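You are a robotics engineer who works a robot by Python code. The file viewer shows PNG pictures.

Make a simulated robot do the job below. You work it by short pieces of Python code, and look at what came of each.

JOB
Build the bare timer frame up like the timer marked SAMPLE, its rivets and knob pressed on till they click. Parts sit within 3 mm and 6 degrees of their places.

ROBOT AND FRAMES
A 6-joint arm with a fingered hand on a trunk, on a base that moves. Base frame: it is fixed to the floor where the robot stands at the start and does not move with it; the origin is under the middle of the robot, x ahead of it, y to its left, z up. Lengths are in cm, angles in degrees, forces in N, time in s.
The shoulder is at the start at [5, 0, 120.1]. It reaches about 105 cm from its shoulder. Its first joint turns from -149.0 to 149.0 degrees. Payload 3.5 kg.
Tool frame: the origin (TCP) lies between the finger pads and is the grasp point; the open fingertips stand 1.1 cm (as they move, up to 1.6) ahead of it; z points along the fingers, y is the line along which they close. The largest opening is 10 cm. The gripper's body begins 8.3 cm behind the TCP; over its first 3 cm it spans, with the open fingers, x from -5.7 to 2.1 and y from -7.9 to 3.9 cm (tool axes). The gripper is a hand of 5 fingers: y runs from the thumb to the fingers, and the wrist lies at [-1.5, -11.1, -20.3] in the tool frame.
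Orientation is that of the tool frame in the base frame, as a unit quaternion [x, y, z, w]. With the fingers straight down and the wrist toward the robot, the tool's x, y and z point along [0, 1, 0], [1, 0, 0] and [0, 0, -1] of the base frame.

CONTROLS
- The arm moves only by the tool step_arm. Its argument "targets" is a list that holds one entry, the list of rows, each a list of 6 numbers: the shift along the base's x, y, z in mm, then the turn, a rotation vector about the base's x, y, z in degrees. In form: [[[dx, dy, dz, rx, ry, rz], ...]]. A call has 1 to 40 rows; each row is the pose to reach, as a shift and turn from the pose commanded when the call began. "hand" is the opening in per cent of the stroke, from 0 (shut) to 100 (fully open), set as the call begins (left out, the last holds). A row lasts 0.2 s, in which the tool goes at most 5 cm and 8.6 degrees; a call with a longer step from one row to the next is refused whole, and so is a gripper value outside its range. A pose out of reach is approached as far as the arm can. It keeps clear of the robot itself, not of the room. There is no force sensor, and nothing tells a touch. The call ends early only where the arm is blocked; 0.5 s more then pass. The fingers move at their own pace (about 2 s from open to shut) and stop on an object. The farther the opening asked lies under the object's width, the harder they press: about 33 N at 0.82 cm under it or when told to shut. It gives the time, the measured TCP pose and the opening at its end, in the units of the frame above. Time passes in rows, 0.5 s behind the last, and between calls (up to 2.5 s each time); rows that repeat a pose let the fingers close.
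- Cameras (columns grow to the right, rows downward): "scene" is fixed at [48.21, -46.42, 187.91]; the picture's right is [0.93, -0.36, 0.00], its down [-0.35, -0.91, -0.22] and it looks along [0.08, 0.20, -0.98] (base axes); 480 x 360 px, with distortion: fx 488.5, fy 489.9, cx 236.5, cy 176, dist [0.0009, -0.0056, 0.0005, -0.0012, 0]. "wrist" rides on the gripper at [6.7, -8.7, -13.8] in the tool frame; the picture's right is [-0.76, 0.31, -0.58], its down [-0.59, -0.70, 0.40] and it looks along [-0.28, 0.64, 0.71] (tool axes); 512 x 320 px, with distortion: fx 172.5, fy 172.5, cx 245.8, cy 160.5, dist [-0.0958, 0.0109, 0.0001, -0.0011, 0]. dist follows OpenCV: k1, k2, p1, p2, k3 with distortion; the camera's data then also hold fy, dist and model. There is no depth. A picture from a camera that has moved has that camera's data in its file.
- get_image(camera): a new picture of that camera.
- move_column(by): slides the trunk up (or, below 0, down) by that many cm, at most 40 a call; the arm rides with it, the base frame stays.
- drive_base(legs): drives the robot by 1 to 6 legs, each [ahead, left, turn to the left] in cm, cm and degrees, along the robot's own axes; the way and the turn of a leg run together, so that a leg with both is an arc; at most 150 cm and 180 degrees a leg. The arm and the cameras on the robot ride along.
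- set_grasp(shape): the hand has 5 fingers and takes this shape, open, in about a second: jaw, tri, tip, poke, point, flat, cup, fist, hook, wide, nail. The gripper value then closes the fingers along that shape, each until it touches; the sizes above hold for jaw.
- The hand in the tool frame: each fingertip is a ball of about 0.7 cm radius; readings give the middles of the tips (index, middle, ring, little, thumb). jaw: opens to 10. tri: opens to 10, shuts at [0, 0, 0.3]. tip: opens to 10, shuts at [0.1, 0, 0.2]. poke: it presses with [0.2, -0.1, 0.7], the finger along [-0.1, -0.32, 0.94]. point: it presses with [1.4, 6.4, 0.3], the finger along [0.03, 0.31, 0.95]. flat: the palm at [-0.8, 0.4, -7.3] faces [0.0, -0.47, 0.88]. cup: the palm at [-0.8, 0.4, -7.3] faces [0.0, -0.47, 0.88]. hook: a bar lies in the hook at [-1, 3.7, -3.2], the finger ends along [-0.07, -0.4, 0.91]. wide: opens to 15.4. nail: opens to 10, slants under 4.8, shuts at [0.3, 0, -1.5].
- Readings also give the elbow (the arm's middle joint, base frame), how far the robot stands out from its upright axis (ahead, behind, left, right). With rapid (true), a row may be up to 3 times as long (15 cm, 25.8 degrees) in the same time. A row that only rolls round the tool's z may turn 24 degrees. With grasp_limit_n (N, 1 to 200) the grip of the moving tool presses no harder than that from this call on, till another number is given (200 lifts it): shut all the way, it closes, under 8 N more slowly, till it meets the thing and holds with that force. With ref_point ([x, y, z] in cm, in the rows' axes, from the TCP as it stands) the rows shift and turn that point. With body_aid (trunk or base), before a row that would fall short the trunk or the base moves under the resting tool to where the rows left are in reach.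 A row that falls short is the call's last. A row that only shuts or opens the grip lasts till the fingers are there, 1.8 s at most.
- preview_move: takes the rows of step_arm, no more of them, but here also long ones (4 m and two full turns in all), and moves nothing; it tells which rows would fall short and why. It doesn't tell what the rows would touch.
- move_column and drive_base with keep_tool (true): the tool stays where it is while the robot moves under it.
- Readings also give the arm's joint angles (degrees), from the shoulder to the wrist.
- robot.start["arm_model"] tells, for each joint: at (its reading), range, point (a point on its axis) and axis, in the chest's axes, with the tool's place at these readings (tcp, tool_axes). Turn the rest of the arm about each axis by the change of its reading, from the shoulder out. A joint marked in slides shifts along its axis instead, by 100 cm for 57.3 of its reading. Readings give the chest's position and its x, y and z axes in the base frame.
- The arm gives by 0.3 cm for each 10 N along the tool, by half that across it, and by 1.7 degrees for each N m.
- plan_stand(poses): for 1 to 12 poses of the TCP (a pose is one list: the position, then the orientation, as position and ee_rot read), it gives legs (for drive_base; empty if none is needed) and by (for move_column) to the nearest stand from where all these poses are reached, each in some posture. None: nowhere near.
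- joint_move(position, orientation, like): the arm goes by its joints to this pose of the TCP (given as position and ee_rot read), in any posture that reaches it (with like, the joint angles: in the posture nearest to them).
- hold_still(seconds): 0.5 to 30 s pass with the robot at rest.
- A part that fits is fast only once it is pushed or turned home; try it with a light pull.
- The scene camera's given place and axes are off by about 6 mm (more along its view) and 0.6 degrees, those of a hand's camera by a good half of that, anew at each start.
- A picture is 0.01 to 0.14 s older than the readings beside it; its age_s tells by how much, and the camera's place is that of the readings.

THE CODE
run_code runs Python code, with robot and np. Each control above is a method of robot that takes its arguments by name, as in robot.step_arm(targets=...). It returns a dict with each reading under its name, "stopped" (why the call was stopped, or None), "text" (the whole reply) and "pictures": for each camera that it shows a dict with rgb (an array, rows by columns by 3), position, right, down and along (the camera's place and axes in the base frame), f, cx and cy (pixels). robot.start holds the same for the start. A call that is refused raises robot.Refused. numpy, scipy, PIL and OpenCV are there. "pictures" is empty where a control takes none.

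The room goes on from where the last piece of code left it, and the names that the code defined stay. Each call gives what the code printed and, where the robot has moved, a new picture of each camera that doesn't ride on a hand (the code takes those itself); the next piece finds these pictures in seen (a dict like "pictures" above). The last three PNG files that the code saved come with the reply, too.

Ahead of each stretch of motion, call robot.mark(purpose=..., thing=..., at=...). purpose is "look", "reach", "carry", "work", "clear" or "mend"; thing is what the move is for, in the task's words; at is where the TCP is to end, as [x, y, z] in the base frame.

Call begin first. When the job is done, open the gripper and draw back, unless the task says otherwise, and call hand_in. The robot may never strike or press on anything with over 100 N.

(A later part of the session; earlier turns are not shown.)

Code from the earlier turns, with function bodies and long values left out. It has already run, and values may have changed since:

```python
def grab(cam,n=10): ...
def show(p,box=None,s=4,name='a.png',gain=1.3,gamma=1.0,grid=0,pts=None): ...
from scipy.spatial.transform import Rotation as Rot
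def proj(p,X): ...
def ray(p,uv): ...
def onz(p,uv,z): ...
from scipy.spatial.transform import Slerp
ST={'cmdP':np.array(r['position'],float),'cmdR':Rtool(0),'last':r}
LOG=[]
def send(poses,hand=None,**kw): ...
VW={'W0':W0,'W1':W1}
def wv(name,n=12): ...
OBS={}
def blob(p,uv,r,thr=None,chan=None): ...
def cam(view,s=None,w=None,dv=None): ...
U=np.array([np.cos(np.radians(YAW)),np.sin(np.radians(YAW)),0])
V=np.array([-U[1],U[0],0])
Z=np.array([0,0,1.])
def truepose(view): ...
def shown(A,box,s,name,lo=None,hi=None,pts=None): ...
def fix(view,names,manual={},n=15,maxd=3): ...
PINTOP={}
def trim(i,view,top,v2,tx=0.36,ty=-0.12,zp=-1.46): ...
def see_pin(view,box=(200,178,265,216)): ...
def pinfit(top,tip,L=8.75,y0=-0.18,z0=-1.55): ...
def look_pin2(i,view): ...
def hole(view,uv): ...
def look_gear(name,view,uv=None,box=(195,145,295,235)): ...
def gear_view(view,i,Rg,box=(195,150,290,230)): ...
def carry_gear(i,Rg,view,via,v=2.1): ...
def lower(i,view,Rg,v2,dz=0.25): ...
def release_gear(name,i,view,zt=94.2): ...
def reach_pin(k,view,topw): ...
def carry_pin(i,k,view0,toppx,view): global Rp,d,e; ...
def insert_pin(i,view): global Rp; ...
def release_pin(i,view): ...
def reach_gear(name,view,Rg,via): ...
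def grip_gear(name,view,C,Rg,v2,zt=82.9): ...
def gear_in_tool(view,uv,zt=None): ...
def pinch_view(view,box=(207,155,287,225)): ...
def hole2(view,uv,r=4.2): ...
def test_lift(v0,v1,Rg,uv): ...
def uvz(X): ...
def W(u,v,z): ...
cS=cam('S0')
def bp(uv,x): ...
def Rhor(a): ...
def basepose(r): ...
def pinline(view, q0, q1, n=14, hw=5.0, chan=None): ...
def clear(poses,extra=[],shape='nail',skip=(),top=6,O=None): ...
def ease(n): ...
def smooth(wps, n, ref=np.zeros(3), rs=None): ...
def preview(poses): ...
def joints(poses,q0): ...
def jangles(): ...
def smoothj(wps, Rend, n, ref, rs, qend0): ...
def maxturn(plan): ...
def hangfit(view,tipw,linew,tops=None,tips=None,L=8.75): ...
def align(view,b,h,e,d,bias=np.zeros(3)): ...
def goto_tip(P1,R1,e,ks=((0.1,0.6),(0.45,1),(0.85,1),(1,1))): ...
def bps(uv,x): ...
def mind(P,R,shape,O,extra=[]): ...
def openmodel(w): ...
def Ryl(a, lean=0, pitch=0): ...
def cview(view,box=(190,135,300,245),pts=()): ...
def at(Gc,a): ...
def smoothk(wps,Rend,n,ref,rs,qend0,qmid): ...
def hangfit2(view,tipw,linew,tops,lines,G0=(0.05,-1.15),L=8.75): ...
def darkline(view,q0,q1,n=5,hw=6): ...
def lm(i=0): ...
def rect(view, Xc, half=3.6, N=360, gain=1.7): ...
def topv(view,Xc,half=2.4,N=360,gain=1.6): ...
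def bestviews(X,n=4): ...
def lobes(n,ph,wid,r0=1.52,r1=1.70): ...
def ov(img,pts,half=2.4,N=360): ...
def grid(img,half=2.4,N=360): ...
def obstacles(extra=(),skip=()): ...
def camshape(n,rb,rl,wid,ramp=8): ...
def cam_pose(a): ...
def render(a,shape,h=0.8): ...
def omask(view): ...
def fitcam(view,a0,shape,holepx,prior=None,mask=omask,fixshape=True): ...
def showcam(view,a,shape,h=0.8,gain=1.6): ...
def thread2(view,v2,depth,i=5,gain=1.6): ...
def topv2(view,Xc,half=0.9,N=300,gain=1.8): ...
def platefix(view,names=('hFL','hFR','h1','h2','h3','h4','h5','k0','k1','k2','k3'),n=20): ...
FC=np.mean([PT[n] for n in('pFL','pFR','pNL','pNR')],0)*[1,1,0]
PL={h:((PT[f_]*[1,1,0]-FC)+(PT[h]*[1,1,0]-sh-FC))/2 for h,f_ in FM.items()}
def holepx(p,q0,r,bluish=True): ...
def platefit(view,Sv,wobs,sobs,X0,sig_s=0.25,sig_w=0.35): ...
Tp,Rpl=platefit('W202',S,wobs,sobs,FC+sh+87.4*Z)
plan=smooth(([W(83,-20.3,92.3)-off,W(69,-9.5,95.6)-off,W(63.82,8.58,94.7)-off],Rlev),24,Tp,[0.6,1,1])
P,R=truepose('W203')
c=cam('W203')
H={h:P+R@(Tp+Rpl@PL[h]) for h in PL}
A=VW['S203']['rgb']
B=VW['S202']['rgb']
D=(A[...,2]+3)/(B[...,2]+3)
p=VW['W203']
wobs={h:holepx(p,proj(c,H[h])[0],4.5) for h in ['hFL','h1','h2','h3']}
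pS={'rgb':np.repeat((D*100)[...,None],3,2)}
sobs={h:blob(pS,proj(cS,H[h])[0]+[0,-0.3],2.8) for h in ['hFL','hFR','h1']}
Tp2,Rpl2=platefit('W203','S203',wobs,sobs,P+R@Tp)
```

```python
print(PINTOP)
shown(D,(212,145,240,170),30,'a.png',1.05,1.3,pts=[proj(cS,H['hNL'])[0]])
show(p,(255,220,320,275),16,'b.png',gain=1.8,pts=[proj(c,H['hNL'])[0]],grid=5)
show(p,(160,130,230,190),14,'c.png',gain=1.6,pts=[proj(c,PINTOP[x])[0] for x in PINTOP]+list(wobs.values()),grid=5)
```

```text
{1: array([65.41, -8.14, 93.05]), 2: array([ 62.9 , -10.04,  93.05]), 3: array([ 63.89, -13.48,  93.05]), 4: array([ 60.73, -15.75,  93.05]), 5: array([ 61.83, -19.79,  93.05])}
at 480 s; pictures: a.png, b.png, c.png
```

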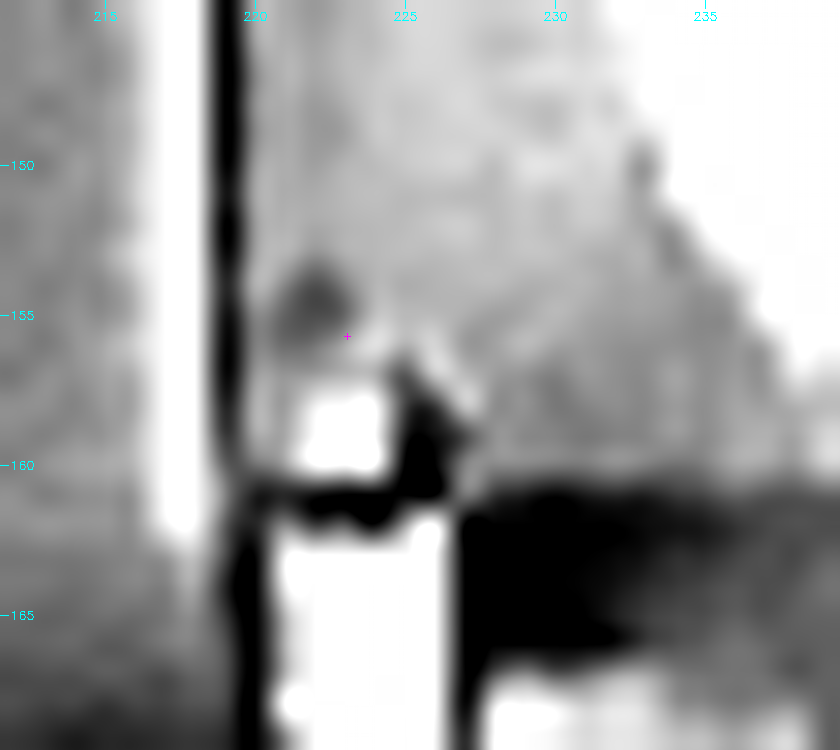

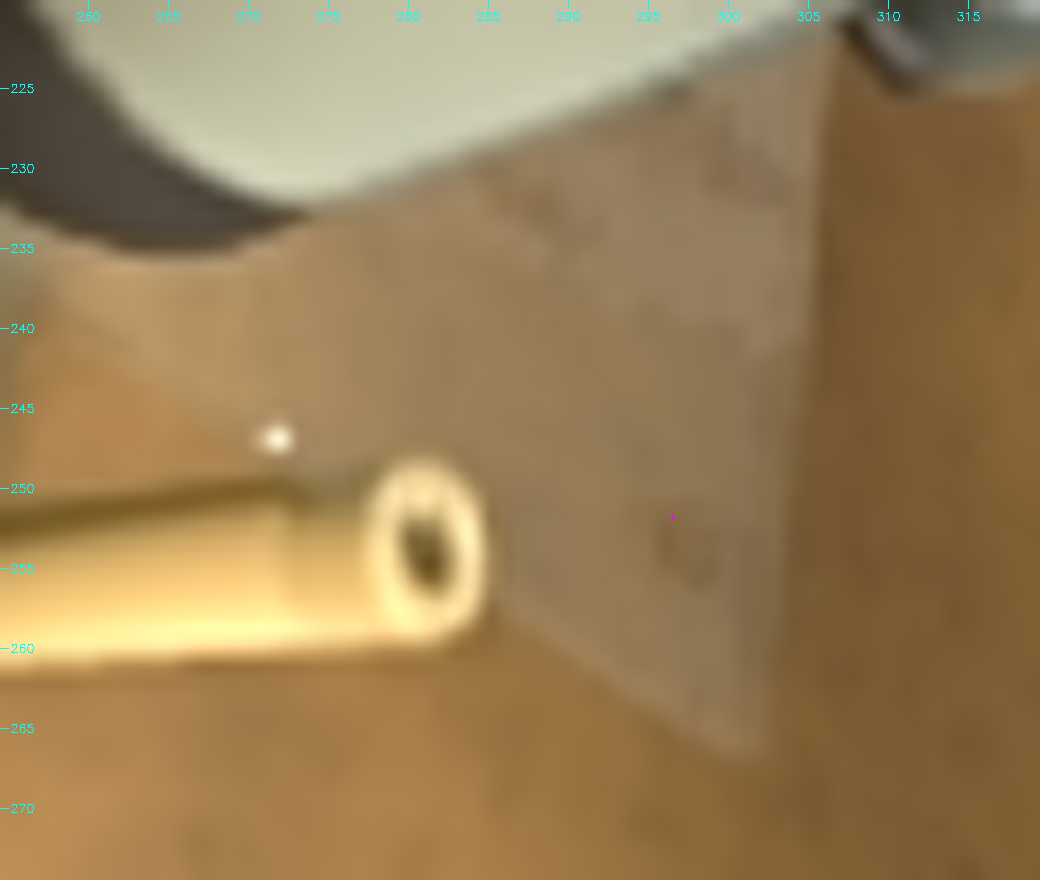

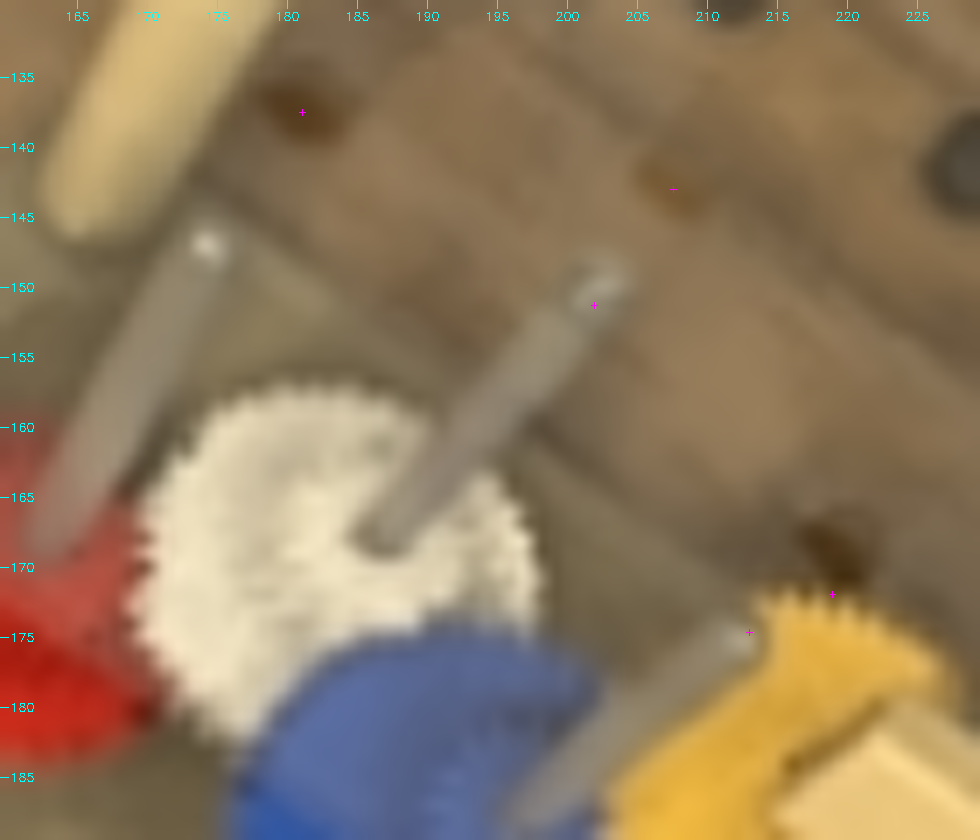

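```python
wobs['h3']=np.array([219.4,168.9]);wobs['hNL']=holepx(p,np.array([297.4,253.7]),4.5);print(wobs['hNL'])
sobs['hNL']=np.array([222.1,155.2]);sobs['h5']=np.array([236.1,119.8]);sobs['h2']=np.array([245.0,78.2])
Tp2,Rpl2=platefit('W203','S203',wobs,sobs,P+R@Tp)
print(Tp2,Tp,np.degrees(Rot.from_matrix(Rpl2@Rpl.T).as_rotvec()))
for h in PL: print(h,uvz(P+R@(Tp2+Rpl2@PL[h])),uvz(FC+PL[h]))
for i,q in {1:(174.2,147.2),2:(202.2,150.2),3:(211.6,175.7)}.items(): print(i,uvz(onz(c,q,93.05)),uvz(onz(c,q,93.2)))
show(VW['S203'],(225,60,260,150),10,'a.png',gain=1.6,pts=[proj(cS,np.r_[(FC+PL['h%d'%i])[:2],93.05])[0] for i in range(1,7)],grid=5)
show(VW['S202'],(225,60,260,150),10,'b.png',gain=1.6,pts=[proj(cS,np.r_[(FC+PL['h%d'%i])[:2],93.05])[0] for i in range(1,7)],grid=5)
```

```text
[296.56 253.66]
plate [[63.73  8.63 94.75]] rot u,v,z [[-0.06 -0.38 -0.46]] scene shift [[0.   0.05 0.02]] sd [0.03 0.02 0.05 0.4  0.61 0.12]
res [-0.7 -0.2  1.   0.3 -0.7 -0.8  0.1  0.7  0.1 -0.4  0.3  0.2 -0.2  0.2  0.1 -0.1 -0.4  0.6 -0.1 -0.3  0.4  0.1]
[-0.1   3.13  1.53] [-0.07  3.22  1.61] [-0.31 -0.09  0.71]
hFL [[59.49 19.17 94.71]] [[59.5  19.09  0.  ]]
hFR [[68.11 19.1  94.76]] [[68.12 19.09  0.  ]]
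hNL [[59.38 -1.84 94.73]] [[59.55 -1.92  0.  ]]
hNR [[67.99 -1.88 94.79]] [[68.16 -1.89  0.  ]]
h1 [[62.79 16.75 94.73]] [[62.81 16.7   0.  ]]
h2 [[64.48 14.33 94.74]] [[64.52 14.29  0.  ]]
h3 [[62.56 11.59 94.73]] [[62.63 11.53  0.  ]]
h4 [[64.59  8.62 94.75]] [[64.69  8.58  0.  ]]
h5 [[62.37  5.45 94.74]] [[62.48  5.4   0.  ]]
h6 [[64.76  1.95 94.76]] [[64.9   1.91  0.  ]]
1 [[62.45 16.81 93.05]] [[62.35 16.79 93.2 ]]
2 [[64.54 14.21 93.05]] [[64.42 14.22 93.2 ]]
3 [[62.41 11.62 93.05]] [[62.31 11.65 93.2 ]]
at 480 s; pictures: a.png, b.png
```

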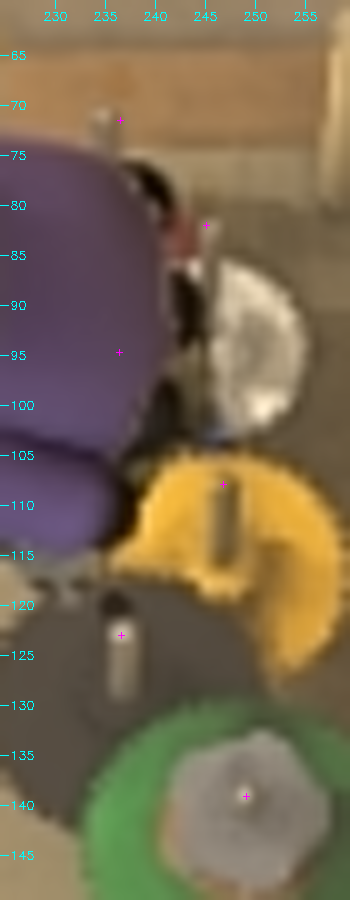

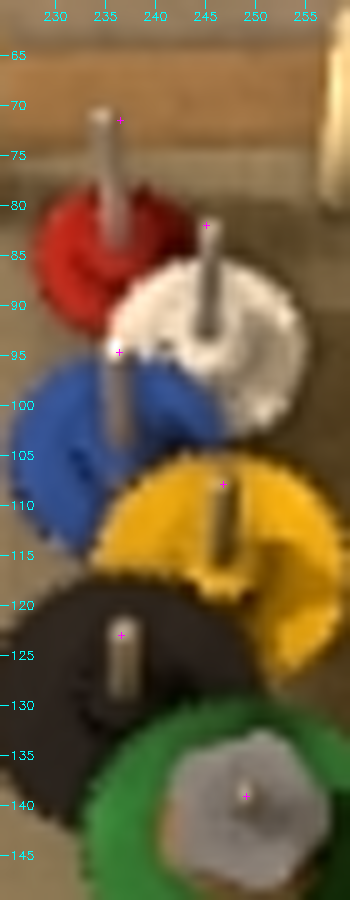

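```python
Tp,Rpl=Tp2,Rpl2
def platemove(view,Xc,rot,n=4,via=None):
    # command that brings the plate's centre to Xc with rotation rot (deg about U,V,Z), using the offsets seen in view
    P,R=truepose(view);c0=VW[view]['cmd'];dR=R@c0[1].T;dP=P-c0[0]
    Rw=Rot.from_rotvec(np.radians(rot[0]*U+rot[1]*V+rot[2]*Z)).as_matrix();Rt=Rw@Rpl.T;Pt=Xc-Rt@Tp
    return Pt-dP,Rot.from_matrix(dR.T@Rt).as_matrix()
Pn,Rn=platemove('W203',W(63.72,8.62,93.65),(0,0,0.66))
print(Pn-ST['cmdP'],np.degrees(Rot.from_matrix(Rn@ST['cmdR'].T).as_rotvec()))
sl=Slerp([0,1],Rot.from_matrix(np.array([ST['cmdR'],Rn])))
plan=[(ST['cmdP']+(Pn-ST['cmdP'])*x,sl(min(1,x*1.4)).as_matrix()) for x in [0.25,0.55,0.85,1]]
send(plan)
VW['S204']=grab('scene',40)
P,R=fix('W204',['pFL','pFR','pNL','r1','r2','r3','r4','sNL','sNR','sFL','sFR','k2'],n=40);c=cam('W204');p=VW['W204']
H={h:P+R@(Tp+Rpl@PL[h]) for h in PL}
for h in H: print(h,uvz(H[h]),proj(c,H[h])[0],proj(cS,H[h])[0])
show(p,(125,115,235,190),10,'a.png',gain=1.6,pts=[proj(c,H[h])[0] for h in H],grid=5)
A=VW['S204']['rgb'];D=(A[...,2]+3)/(B[...,2]+3)
shown(D,(210,48,275,90),14,'b.png',0.9,1.35,pts=[proj(cS,H[h])[0] for h in H])
show(VW['S204'],(215,95,275,170),12,'c.png',gain=1.6,pts=[proj(cS,H[h])[0] for h in H],grid=5)
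```

```text
[-0.02 -0.07 -1.07] [0.19 0.33 1.12]
t 481.5 pos [ 59.94 -12.27  94.96] err [ 0.28 -0.14 -0.11] rot [-0.17 -0.26 -0.15] w 0.0 stopped None
W204 dv [ 0.01  0.11 -0.07 -0.02  0.04  0.03] sd [0.03 0.02 0.04 0.09 0.08 0.07] rms 0.81
{'pFL': (-0.1, -0.1), 'pFR': (-0.1, 0.2), 'pNL': (0.0, -0.2), 'r1': (-0.1, -0.1), 'r2': (0.0, 0.1), 'r3': (-0.5, 0.6), 'r4': (3.4, 0.8), 'sNR': (-0.1, -0.1), 'sFL': (-0.1, -0.2), 'sFR': (-0.2, -0.3)}
W204 true [ 59.89 -12.21  95.01] true-cmd [ 0.22 -0.09 -0.05] rot [-0.29 -0.22 -0.07] read-cmd [ 0.28 -0.14 -0.11]
hFL [[59.36 19.01 93.59]] [138.9  141.74] [219.73  60.57]
hFR [[67.98 19.06 93.63]] [190.16 100.45] [260.93  59.23]
hNL [[59.53 -2.   93.66]] [296.59 253.51] [222.93 157.79]
hNR [[68.14 -1.92 93.69]] [303.33 196.99] [266.14 156.15]
h1 [[62.69 16.64 93.61]] [181.44 137.65] [235.99  70.65]
h2 [[64.41 14.24 93.63]] [207.39 142.76] [244.67  81.16]
h3 [[62.53 11.47 93.63]] [219.45 169.16] [235.99  93.96]
h4 [[64.61  8.53 93.65]] [245.43 172.12] [246.58 107.16]
h5 [[62.42  5.33 93.65]] [259.65 201.37] [236.34 122.35]
h6 [[64.86  1.87 93.67]] [283.06 200.83] [249.   138.42]
at 482 s; pictures: scene, a.png, b.png, c.png
```

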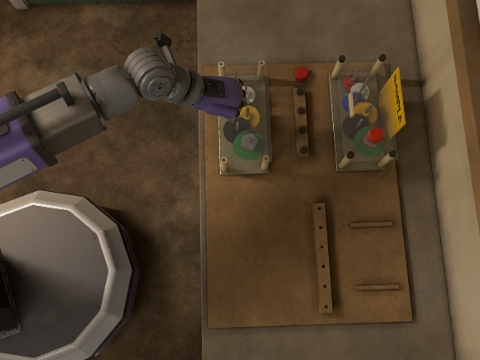

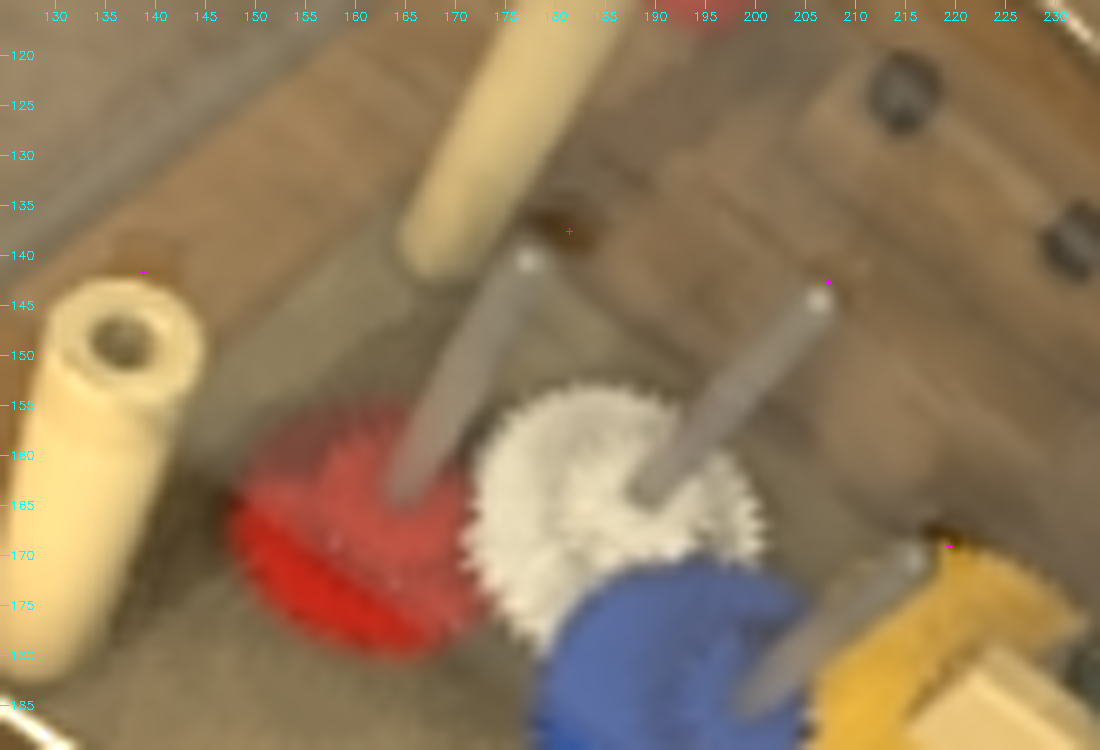

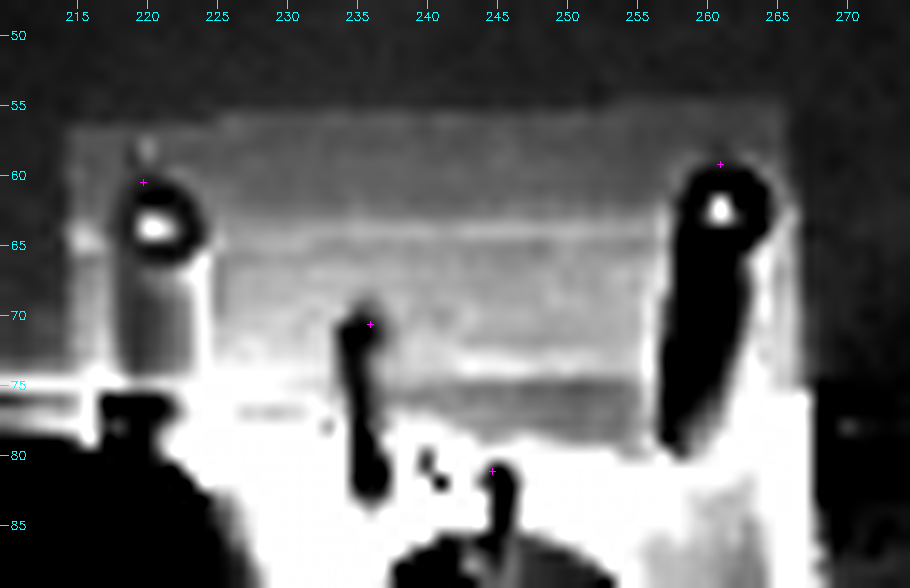

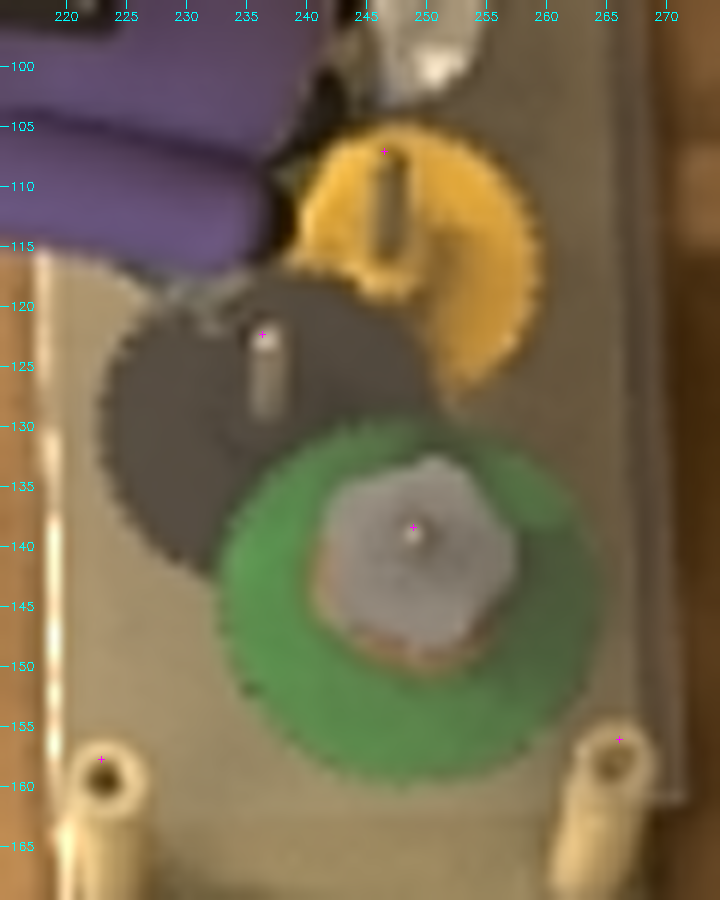

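```python
Pn,Rn=platemove('W204',W(63.70,8.66,92.85),(0,0,0.8))
d=Pn-ST['cmdP'];print(d,np.degrees(Rot.from_matrix(Rn@ST['cmdR'].T).as_rotvec()))
P0=ST['cmdP'].copy()
plan=[(np.r_[Pn[:2],P0[2]+d[2]*x],Rn) for x in [0.04,0.1,0.3,0.55,0.8,1]]
send(plan)
VW['S205']=grab('scene',40)
OBS.pop(('W204','r4'),None)
P,R=fix('W205',['pFL','pFR','pNL','r1','r2','r3','sNL','sNR','sFL','sFR','k2'],n=40);c=cam('W205');p=VW['W205']
H={h:P+R@(Tp+Rpl@PL[h]) for h in PL}
for h in H: print(h,uvz(H[h]),proj(c,H[h])[0],proj(cS,H[h])[0])
show(p,(115,105,235,190),9,'a.png',gain=1.6,pts=[proj(c,H[h])[0] for h in H],grid=5)
show(p,(255,220,320,275),12,'b.png',gain=1.8,pts=[proj(c,H['hNL'])[0]],grid=5)
show(VW['S205'],(210,50,280,170),8,'c.png',gain=1.6,pts=[proj(cS,H[h])[0] for h in H],grid=5)
```

```text
[ 0.    0.1  -0.78] [0.25 0.17 0.47]
t 483.2 pos [ 59.91 -12.03  94.5 ] err [ 0.24 -0.01  0.21] rot [-0.29 -0.03 -0.04] w 0.0 stopped None
W205 dv [-0.03  0.01  0.03 -0.02 -0.   -0.01] sd [0.03 0.02 0.04 0.09 0.08 0.07] rms 0.15
{'pFL': (-0.1, -0.2), 'pFR': (0.1, 0.3), 'pNL': (0.1, -0.0), 'r1': (0.1, -0.2), 'r2': (-0.0, 0.2), 'r3': (0.2, -0.0), 'sNR': (-0.0, 0.1), 'sFL': (-0.0, -0.2), 'sFR': (0.0, -0.3)}
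W205 true [ 59.87 -12.1   94.39] true-cmd [ 0.21 -0.08  0.1 ] rot [-0.34  0.05  0.02] read-cmd [ 0.24 -0.01  0.21]
hFL [[59.19 19.1  92.99]] [138.9  141.74] [219.02  61.51]
hFR [[67.81 19.24 92.95]] [190.16 100.45] [259.94  59.97]
hNL [[59.57 -1.91 93.04]] [296.59 253.51] [223.18 158.15]
hNR [[68.18 -1.74 93.  ]] [303.33 196.99] [266.07 156.22]
h1 [[62.54 16.76 92.98]] [181.44 137.65] [235.28  71.45]
h2 [[64.29 14.38 92.98]] [207.39 142.76] [244.01  81.85]
h3 [[62.44 11.59 92.99]] [219.45 169.16] [235.52  94.62]
h4 [[64.54  8.68 92.99]] [245.43 172.12] [246.17 107.68]
h5 [[62.39  5.46 93.01]] [259.65 201.37] [236.15 122.84]
h6 [[64.86  2.01 93.01]] [283.06 200.83] [248.88 138.73]
at 483 s; pictures: scene, a.png, b.png, c.png
```

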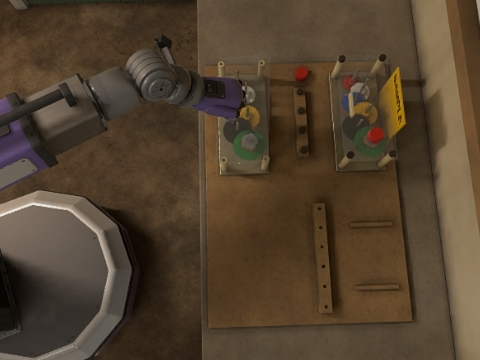

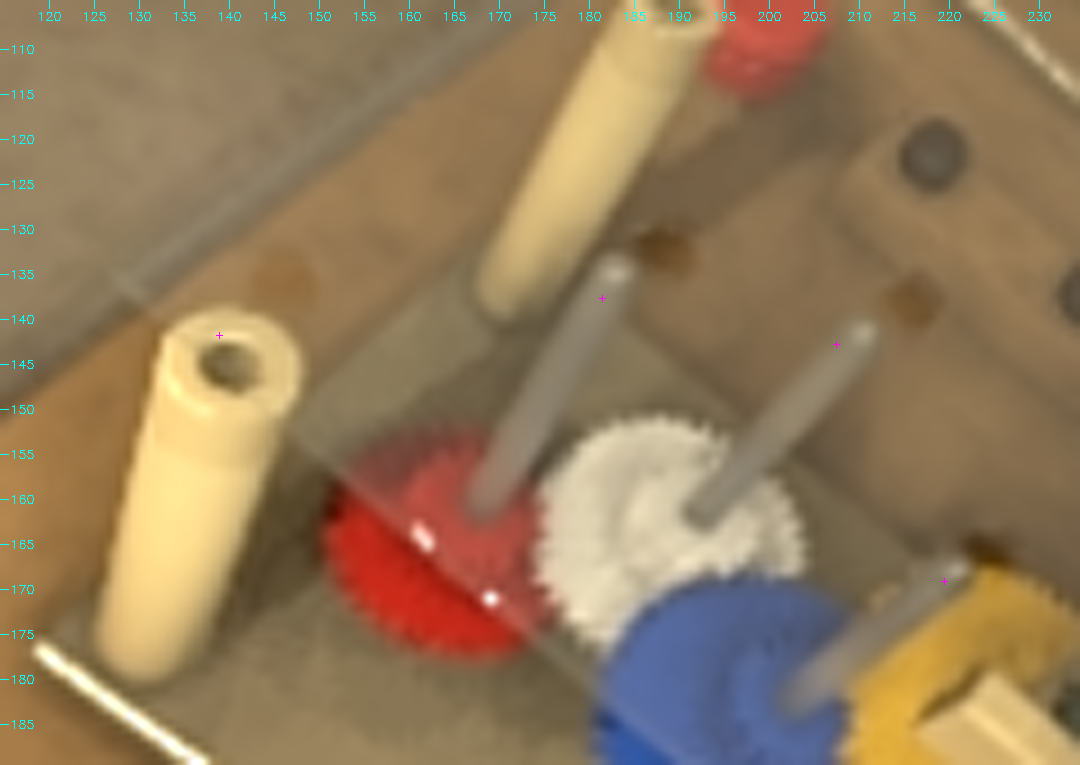

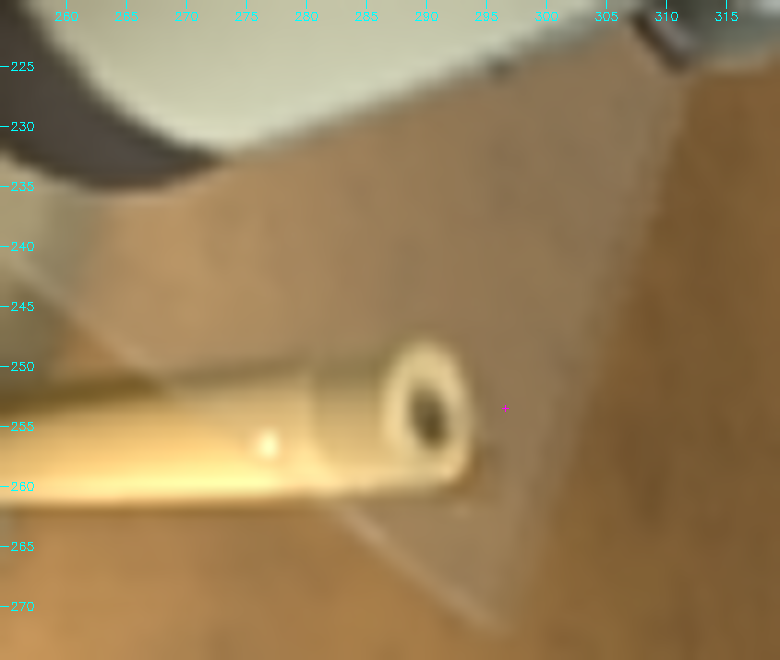

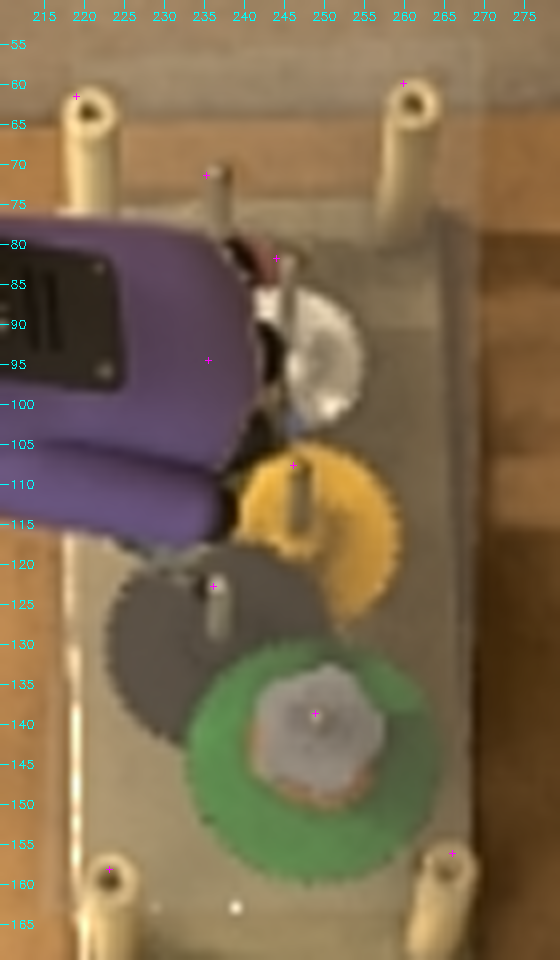

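```python
wobs={h:holepx(p,np.array(q),4.5) for h,q in {'hFL':(146,135.7),'h1':(188.5,132.5),'h2':(216,138)}.items()};print(wobs)
wobs['h3']=np.array([224.2,166.0]);wobs['hNL']=np.array([293.3,258.8])
A=VW['S205']['rgb'];D=(A[...,2]+3)/(B[...,2]+3)
shown(D,(210,48,275,90),14,'a.png',0.9,1.35)
shown(np.log(D),(210,95,275,170),12,'b.png',-0.1,1.2)
show(VW['S205'],(225,100,260,150),20,'c.png',gain=1.8,grid=5)
Tp3,Rpl3=platefit('W205','S205',wobs,{},P+R@Tp)
for h in PL: print(h,uvz(P+R@(Tp3+Rpl3@PL[h])),uvz(FC+PL[h]),proj(cS,P+R@(Tp3+Rpl3@PL[h])))
print(ST['last']['text'])
```

```text
{'hFL': array([145.99, 135.97]), 'h1': array([188.5 , 132.34]), 'h2': array([215.86, 138.44])}
plate [[63.74  8.39 93.71]] rot u,v,z [[ -0.23 -12.67  -3.73]] scene shift [[ 0. -0.  0.]] sd [0.04 0.02 0.07 0.9  1.14 0.3 ]
res [ 0.2  0.1  0.9 -0.2 -1.1 -1.1 -0.2  1.2  0.1 -0. ]
hFL [[60.22 19.16 92.8 ]] [[59.5  19.09  0.  ]] [[223.9   61.56]]
hFR [[68.61 18.61 94.69]] [[68.12 19.09  0.  ]] [[264.33  58.83]]
hNL [[58.9  -1.82 92.74]] [[59.55 -1.92  0.  ]] [[219.88 158.19]]
hNR [[67.29 -2.34 94.63]] [[68.16 -1.89  0.  ]] [[262.19 157.05]]
h1 [[63.29 16.56 93.52]] [[62.81 16.7   0.  ]] [[238.89  71.15]]
h2 [[64.79 14.04 93.88]] [[64.52 14.29  0.  ]] [[246.59  81.48]]
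h3 [[62.77 11.41 93.46]] [[62.63 11.53  0.  ]] [[237.16  94.52]]
h4 [[64.58  8.34 93.9 ]] [[64.69  8.58  0.  ]] [[246.53 107.61]]
h5 [[62.23  5.3  93.41]] [[62.48  5.4   0.  ]] [[235.4  122.94]]
h6 [[64.36  1.67 93.93]] [[64.9   1.91  0.  ]] [[246.57 139.04]]
time_s: 483.2
position: [59.91, -12.03, 94.5]
ee_rot: [0.799, 0.601, 0.011, 0.019]
grip_width: 0.0
shape: tri
fingertips: [[0.89, 0.58, 0.19], [-0.89, 0.39, 0.22], [-2.26, -1.9, -5.54], [-3.3, -1.73, -6.18], [0.19, -0.91, 0.26]]
joint angles: [-9.5, 84.0, 0.0, 4.2, -21.4, -49.4, 34.3]
elbow: [38.36, -11.89, 115.22]
joints allow a turn about the tool's z of: [120.0, -160.0]
trunk travel left (down, up): [-69.6, 1.4]
robot x, y, heading: [-11.45, -19.07, 0.1]
stands out: [75.2, 34.0, 32.0, 31.9]
chest position: [-11.16, -19.06, 120.04]
chest axes: [[1.0, -0.0018, -0.0005], [0.0018, 1.0, -0.0008], [0.0005, 0.0008, 1.0]]
at 483 s; pictures: a.png, b.png, c.png
```

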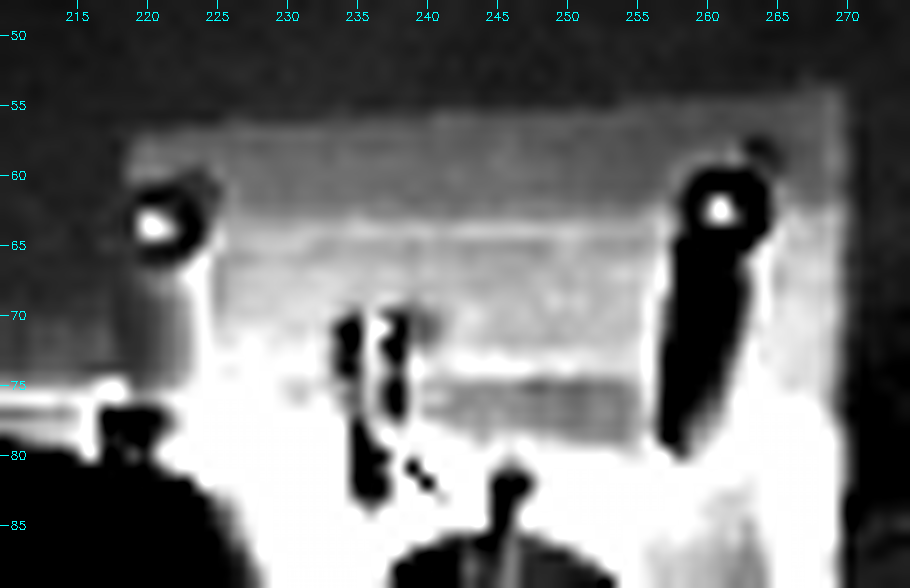

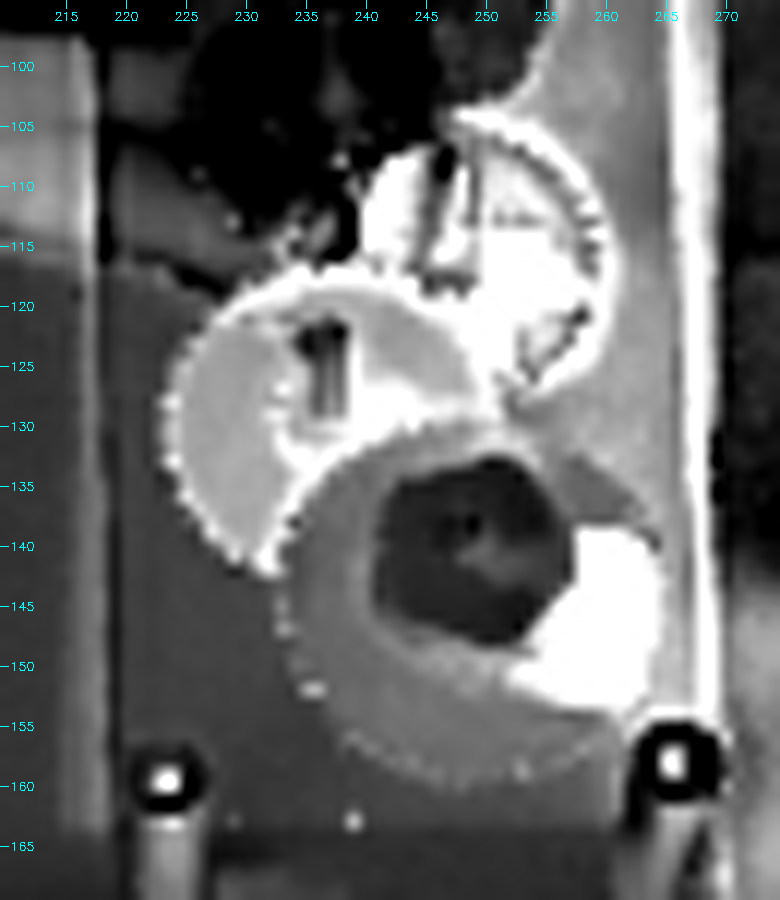

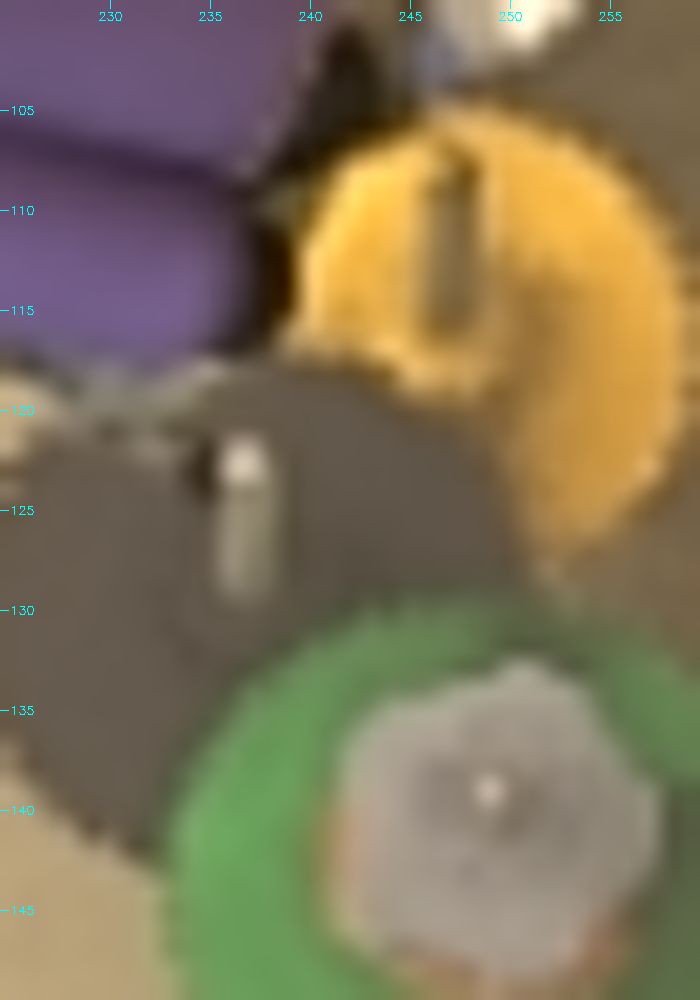

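```python
for P_,R_,r in LOG[-7:]: print(np.round(P_,2),r['fingertips'],r['grip_width'])
for v,q,qs in [('W203',(174.2,147.2),(234.6,70.6)),('W204',(177.3,140.6),(234.6,70.6)),('W205',(183,134.6),(236.4,70.9)),('W203',(202.2,150.2),(245.4,82.2)),('W204',(206.3,144.6),(245.4,82.2)),('W205',(210.4,141.6),(245.5,82.2)),('W203',(211.6,175.7),(235.8,94.4)),('W204',(215.8,170.2),(235.8,94.4)),('W205',(220.3,167.6),(235.8,94.4))]:
    c_=cam(v);d1=ray(c_,q)[0];d2=ray(cS,qs)[0];M=np.c_[d1,-d2];t=np.linalg.lstsq(M,cS['position']-c_['position'],rcond=None)[0]
    print(v,uvz(c_['position']+d1*t[0]),uvz(cS['position']+d2*t[1]))
show(VW['S205'],(225,60,255,90),24,'a.png',gain=1.6,grid=5)
show(VW['S202'],(225,60,255,90),24,'b.png',gain=1.6,grid=5)
show(p,(200,155,270,225),14,'c.png',gain=1.8,grid=5)
```

```text
[ 74.79 -49.08  87.95] [[0.97, 1.87, 0.39], [-0.92, 1.81, 0.38], [-2.44, -1.69, -4.09], [-3.47, -1.6, -4.95], [-0.04, -2.02, 0.3]] 2.32
[ 74.67 -49.12  86.3 ] [[0.97, 1.87, 0.39], [-0.92, 1.81, 0.38], [-2.44, -1.69, -4.09], [-3.47, -1.6, -4.95], [-0.04, -2.02, 0.3]] 2.32
[ 74.67 -49.12  86.3 ] [[0.84, 0.86, 0.21], [-0.91, 0.71, 0.39], [-2.31, -2.03, -5.16], [-3.1, -1.69, -6.06], [0.08, -0.68, 0.19]] 0.0
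[ 74.67 -49.12  88.9 ] [[0.84, 0.86, 0.21], [-0.91, 0.71, 0.39], [-2.21, -2.0, -5.49], [-3.3, -1.73, -6.18], [0.08, -0.68, 0.19]] 0.0
[ 59.69 -12.06  96.14] [[0.91, 0.72, 0.21], [-0.79, 0.68, 0.41], [-2.26, -1.9, -5.54], [-3.3, -1.73, -6.18], [0.07, -0.77, 0.16]] 0.0
[ 59.66 -12.13  95.07] [[0.91, 0.72, 0.21], [-0.98, 0.62, 0.46], [-2.26, -1.9, -5.54], [-3.3, -1.73, -6.18], [0.11, -0.66, 0.15]] 0.0
[ 59.67 -12.02  94.29] [[0.89, 0.58, 0.19], [-0.89, 0.39, 0.22], [-2.26, -1.9, -5.54], [-3.3, -1.73, -6.18], [0.19, -0.91, 0.26]] 0.0
W203 [[62.37 16.79 93.17]] [[62.4  16.85 93.2 ]]
W204 [[62.37 16.78 93.19]] [[62.4  16.84 93.22]]
W205 [[62.8  16.84 93.21]] [[62.78 16.78 93.18]]
W203 [[64.55 14.21 93.04]] [[64.57 14.26 93.06]]
W204 [[64.55 14.19 93.11]] [[64.57 14.23 93.12]]
W205 [[64.58 14.21 93.13]] [[64.59 14.22 93.14]]
W203 [[62.47 11.6  92.97]] [[62.5  11.64 92.99]]
W204 [[62.53 11.64 93.08]] [[62.5  11.61 93.06]]
W205 [[62.55 11.64 93.16]] [[62.5  11.58 93.14]]
at 483 s; pictures: a.png, b.png, c.png
```

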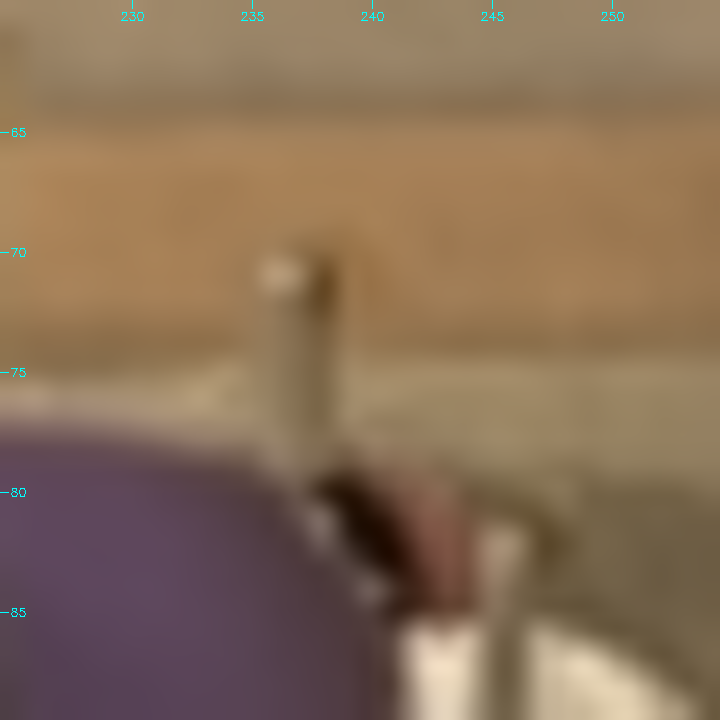

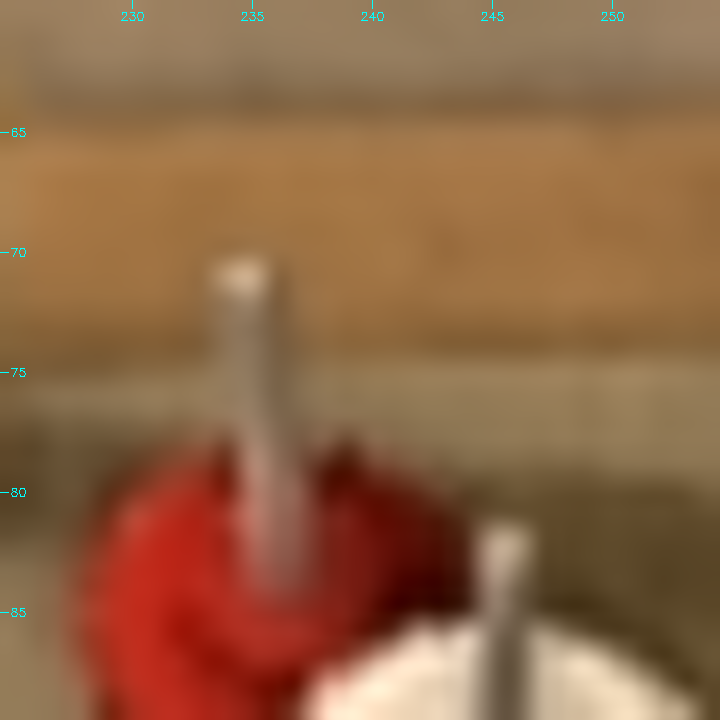

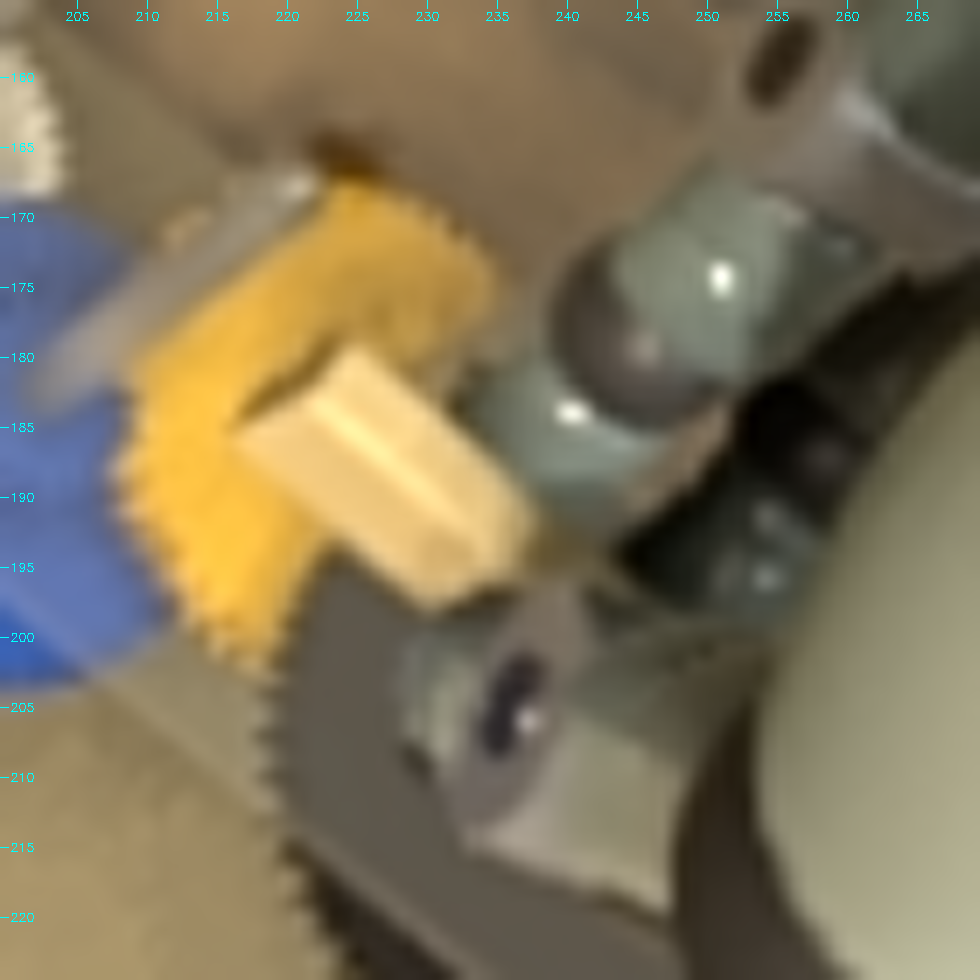

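```python
P0=ST['cmdP'].copy();Rs=ST['cmdR'].copy()
robot.mark(purpose='mend',thing='clear top plate',at=[float(x) for x in P0+[0,0,1]])
plan=[(P0+Z*z+U*0.08*k,Rot.from_euler('z',-1.8*k,degrees=True).as_matrix()@Rs) for z,k in [(0.12,0.2),(0.3,0.5),(0.5,0.85),(0.7,1),(0.9,1),(1.0,1)]]
send(plan);print(ST['last']['fingertips'])
VW['S206']=grab('scene',40)
P,R=fix('W206',['pFL','pFR','pNL','r1','r2','r3','sNL','sNR','sFL','sFR','k2'],n=40);c=cam('W206');p=VW['W206']
H={h:P+R@(Tp+Rpl@PL[h]) for h in PL}
for h in H: print(h,uvz(H[h]),proj(c,H[h])[0],proj(cS,H[h])[0])
show(p,(115,105,235,190),9,'a.png',gain=1.6,pts=[proj(c,H[h])[0] for h in H],grid=5)
show(p,(255,220,320,275),12,'b.png',gain=1.8,pts=[proj(c,H['hNL'])[0]],grid=5)
show(VW['S206'],(210,50,280,170),8,'c.png',gain=1.6,pts=[proj(cS,H[h])[0] for h in H],grid=5)
```

```text
t 484.8 pos [ 60.07 -12.26  95.33] err [ 0.33 -0.21  0.04] rot [-0.3   0.22  0.19] w 0.0 stopped None
[[0.89, 0.58, 0.19], [-0.84, 0.52, 0.32], [-2.26, -1.9, -5.54], [-3.3, -1.73, -6.18], [0.19, -0.91, 0.26]]
W206 dv [ 0.06 -0.03 -0.07 -0.01  0.   -0.05] sd [0.03 0.02 0.04 0.09 0.08 0.07] rms 0.19
{'pFL': (-0.1, -0.2), 'pFR': (0.0, 0.4), 'pNL': (-0.1, -0.1), 'r1': (0.0, -0.1), 'r2': (-0.1, 0.2), 'r3': (0.3, 0.3), 'sNR': (0.2, -0.0), 'sFL': (0.2, -0.2), 'sFR': (0.0, 0.0)}
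W206 true [ 59.93 -12.09  95.25] true-cmd [ 0.19 -0.04 -0.04] rot [-0.37  0.16  0.32] read-cmd [ 0.33 -0.21  0.04]
hFL [[59.52 19.16 93.83]] [138.9  141.74] [220.43  59.36]
hFR [[68.13 19.07 93.79]] [190.16 100.45] [261.72  58.83]
hNL [[59.35 -1.85 93.91]] [296.59 253.51] [221.94 156.76]
hNR [[67.96 -1.91 93.86]] [303.33 196.99] [265.25 155.92]
h1 [[62.8  16.73 93.82]] [181.44 137.65] [236.55  69.77]
h2 [[64.49 14.31 93.82]] [207.39 142.76] [245.06  80.46]
h3 [[62.57 11.57 93.84]] [219.45 169.16] [236.14  93.1 ]
h4 [[64.59  8.6  93.84]] [245.43 172.12] [246.52 106.51]
h5 [[62.35  5.43 93.87]] [259.65 201.37] [235.99 121.53]
h6 [[64.74  1.93 93.87]] [283.06 200.83] [248.39 137.85]
at 485 s; pictures: scene, a.png, b.png, c.png
```

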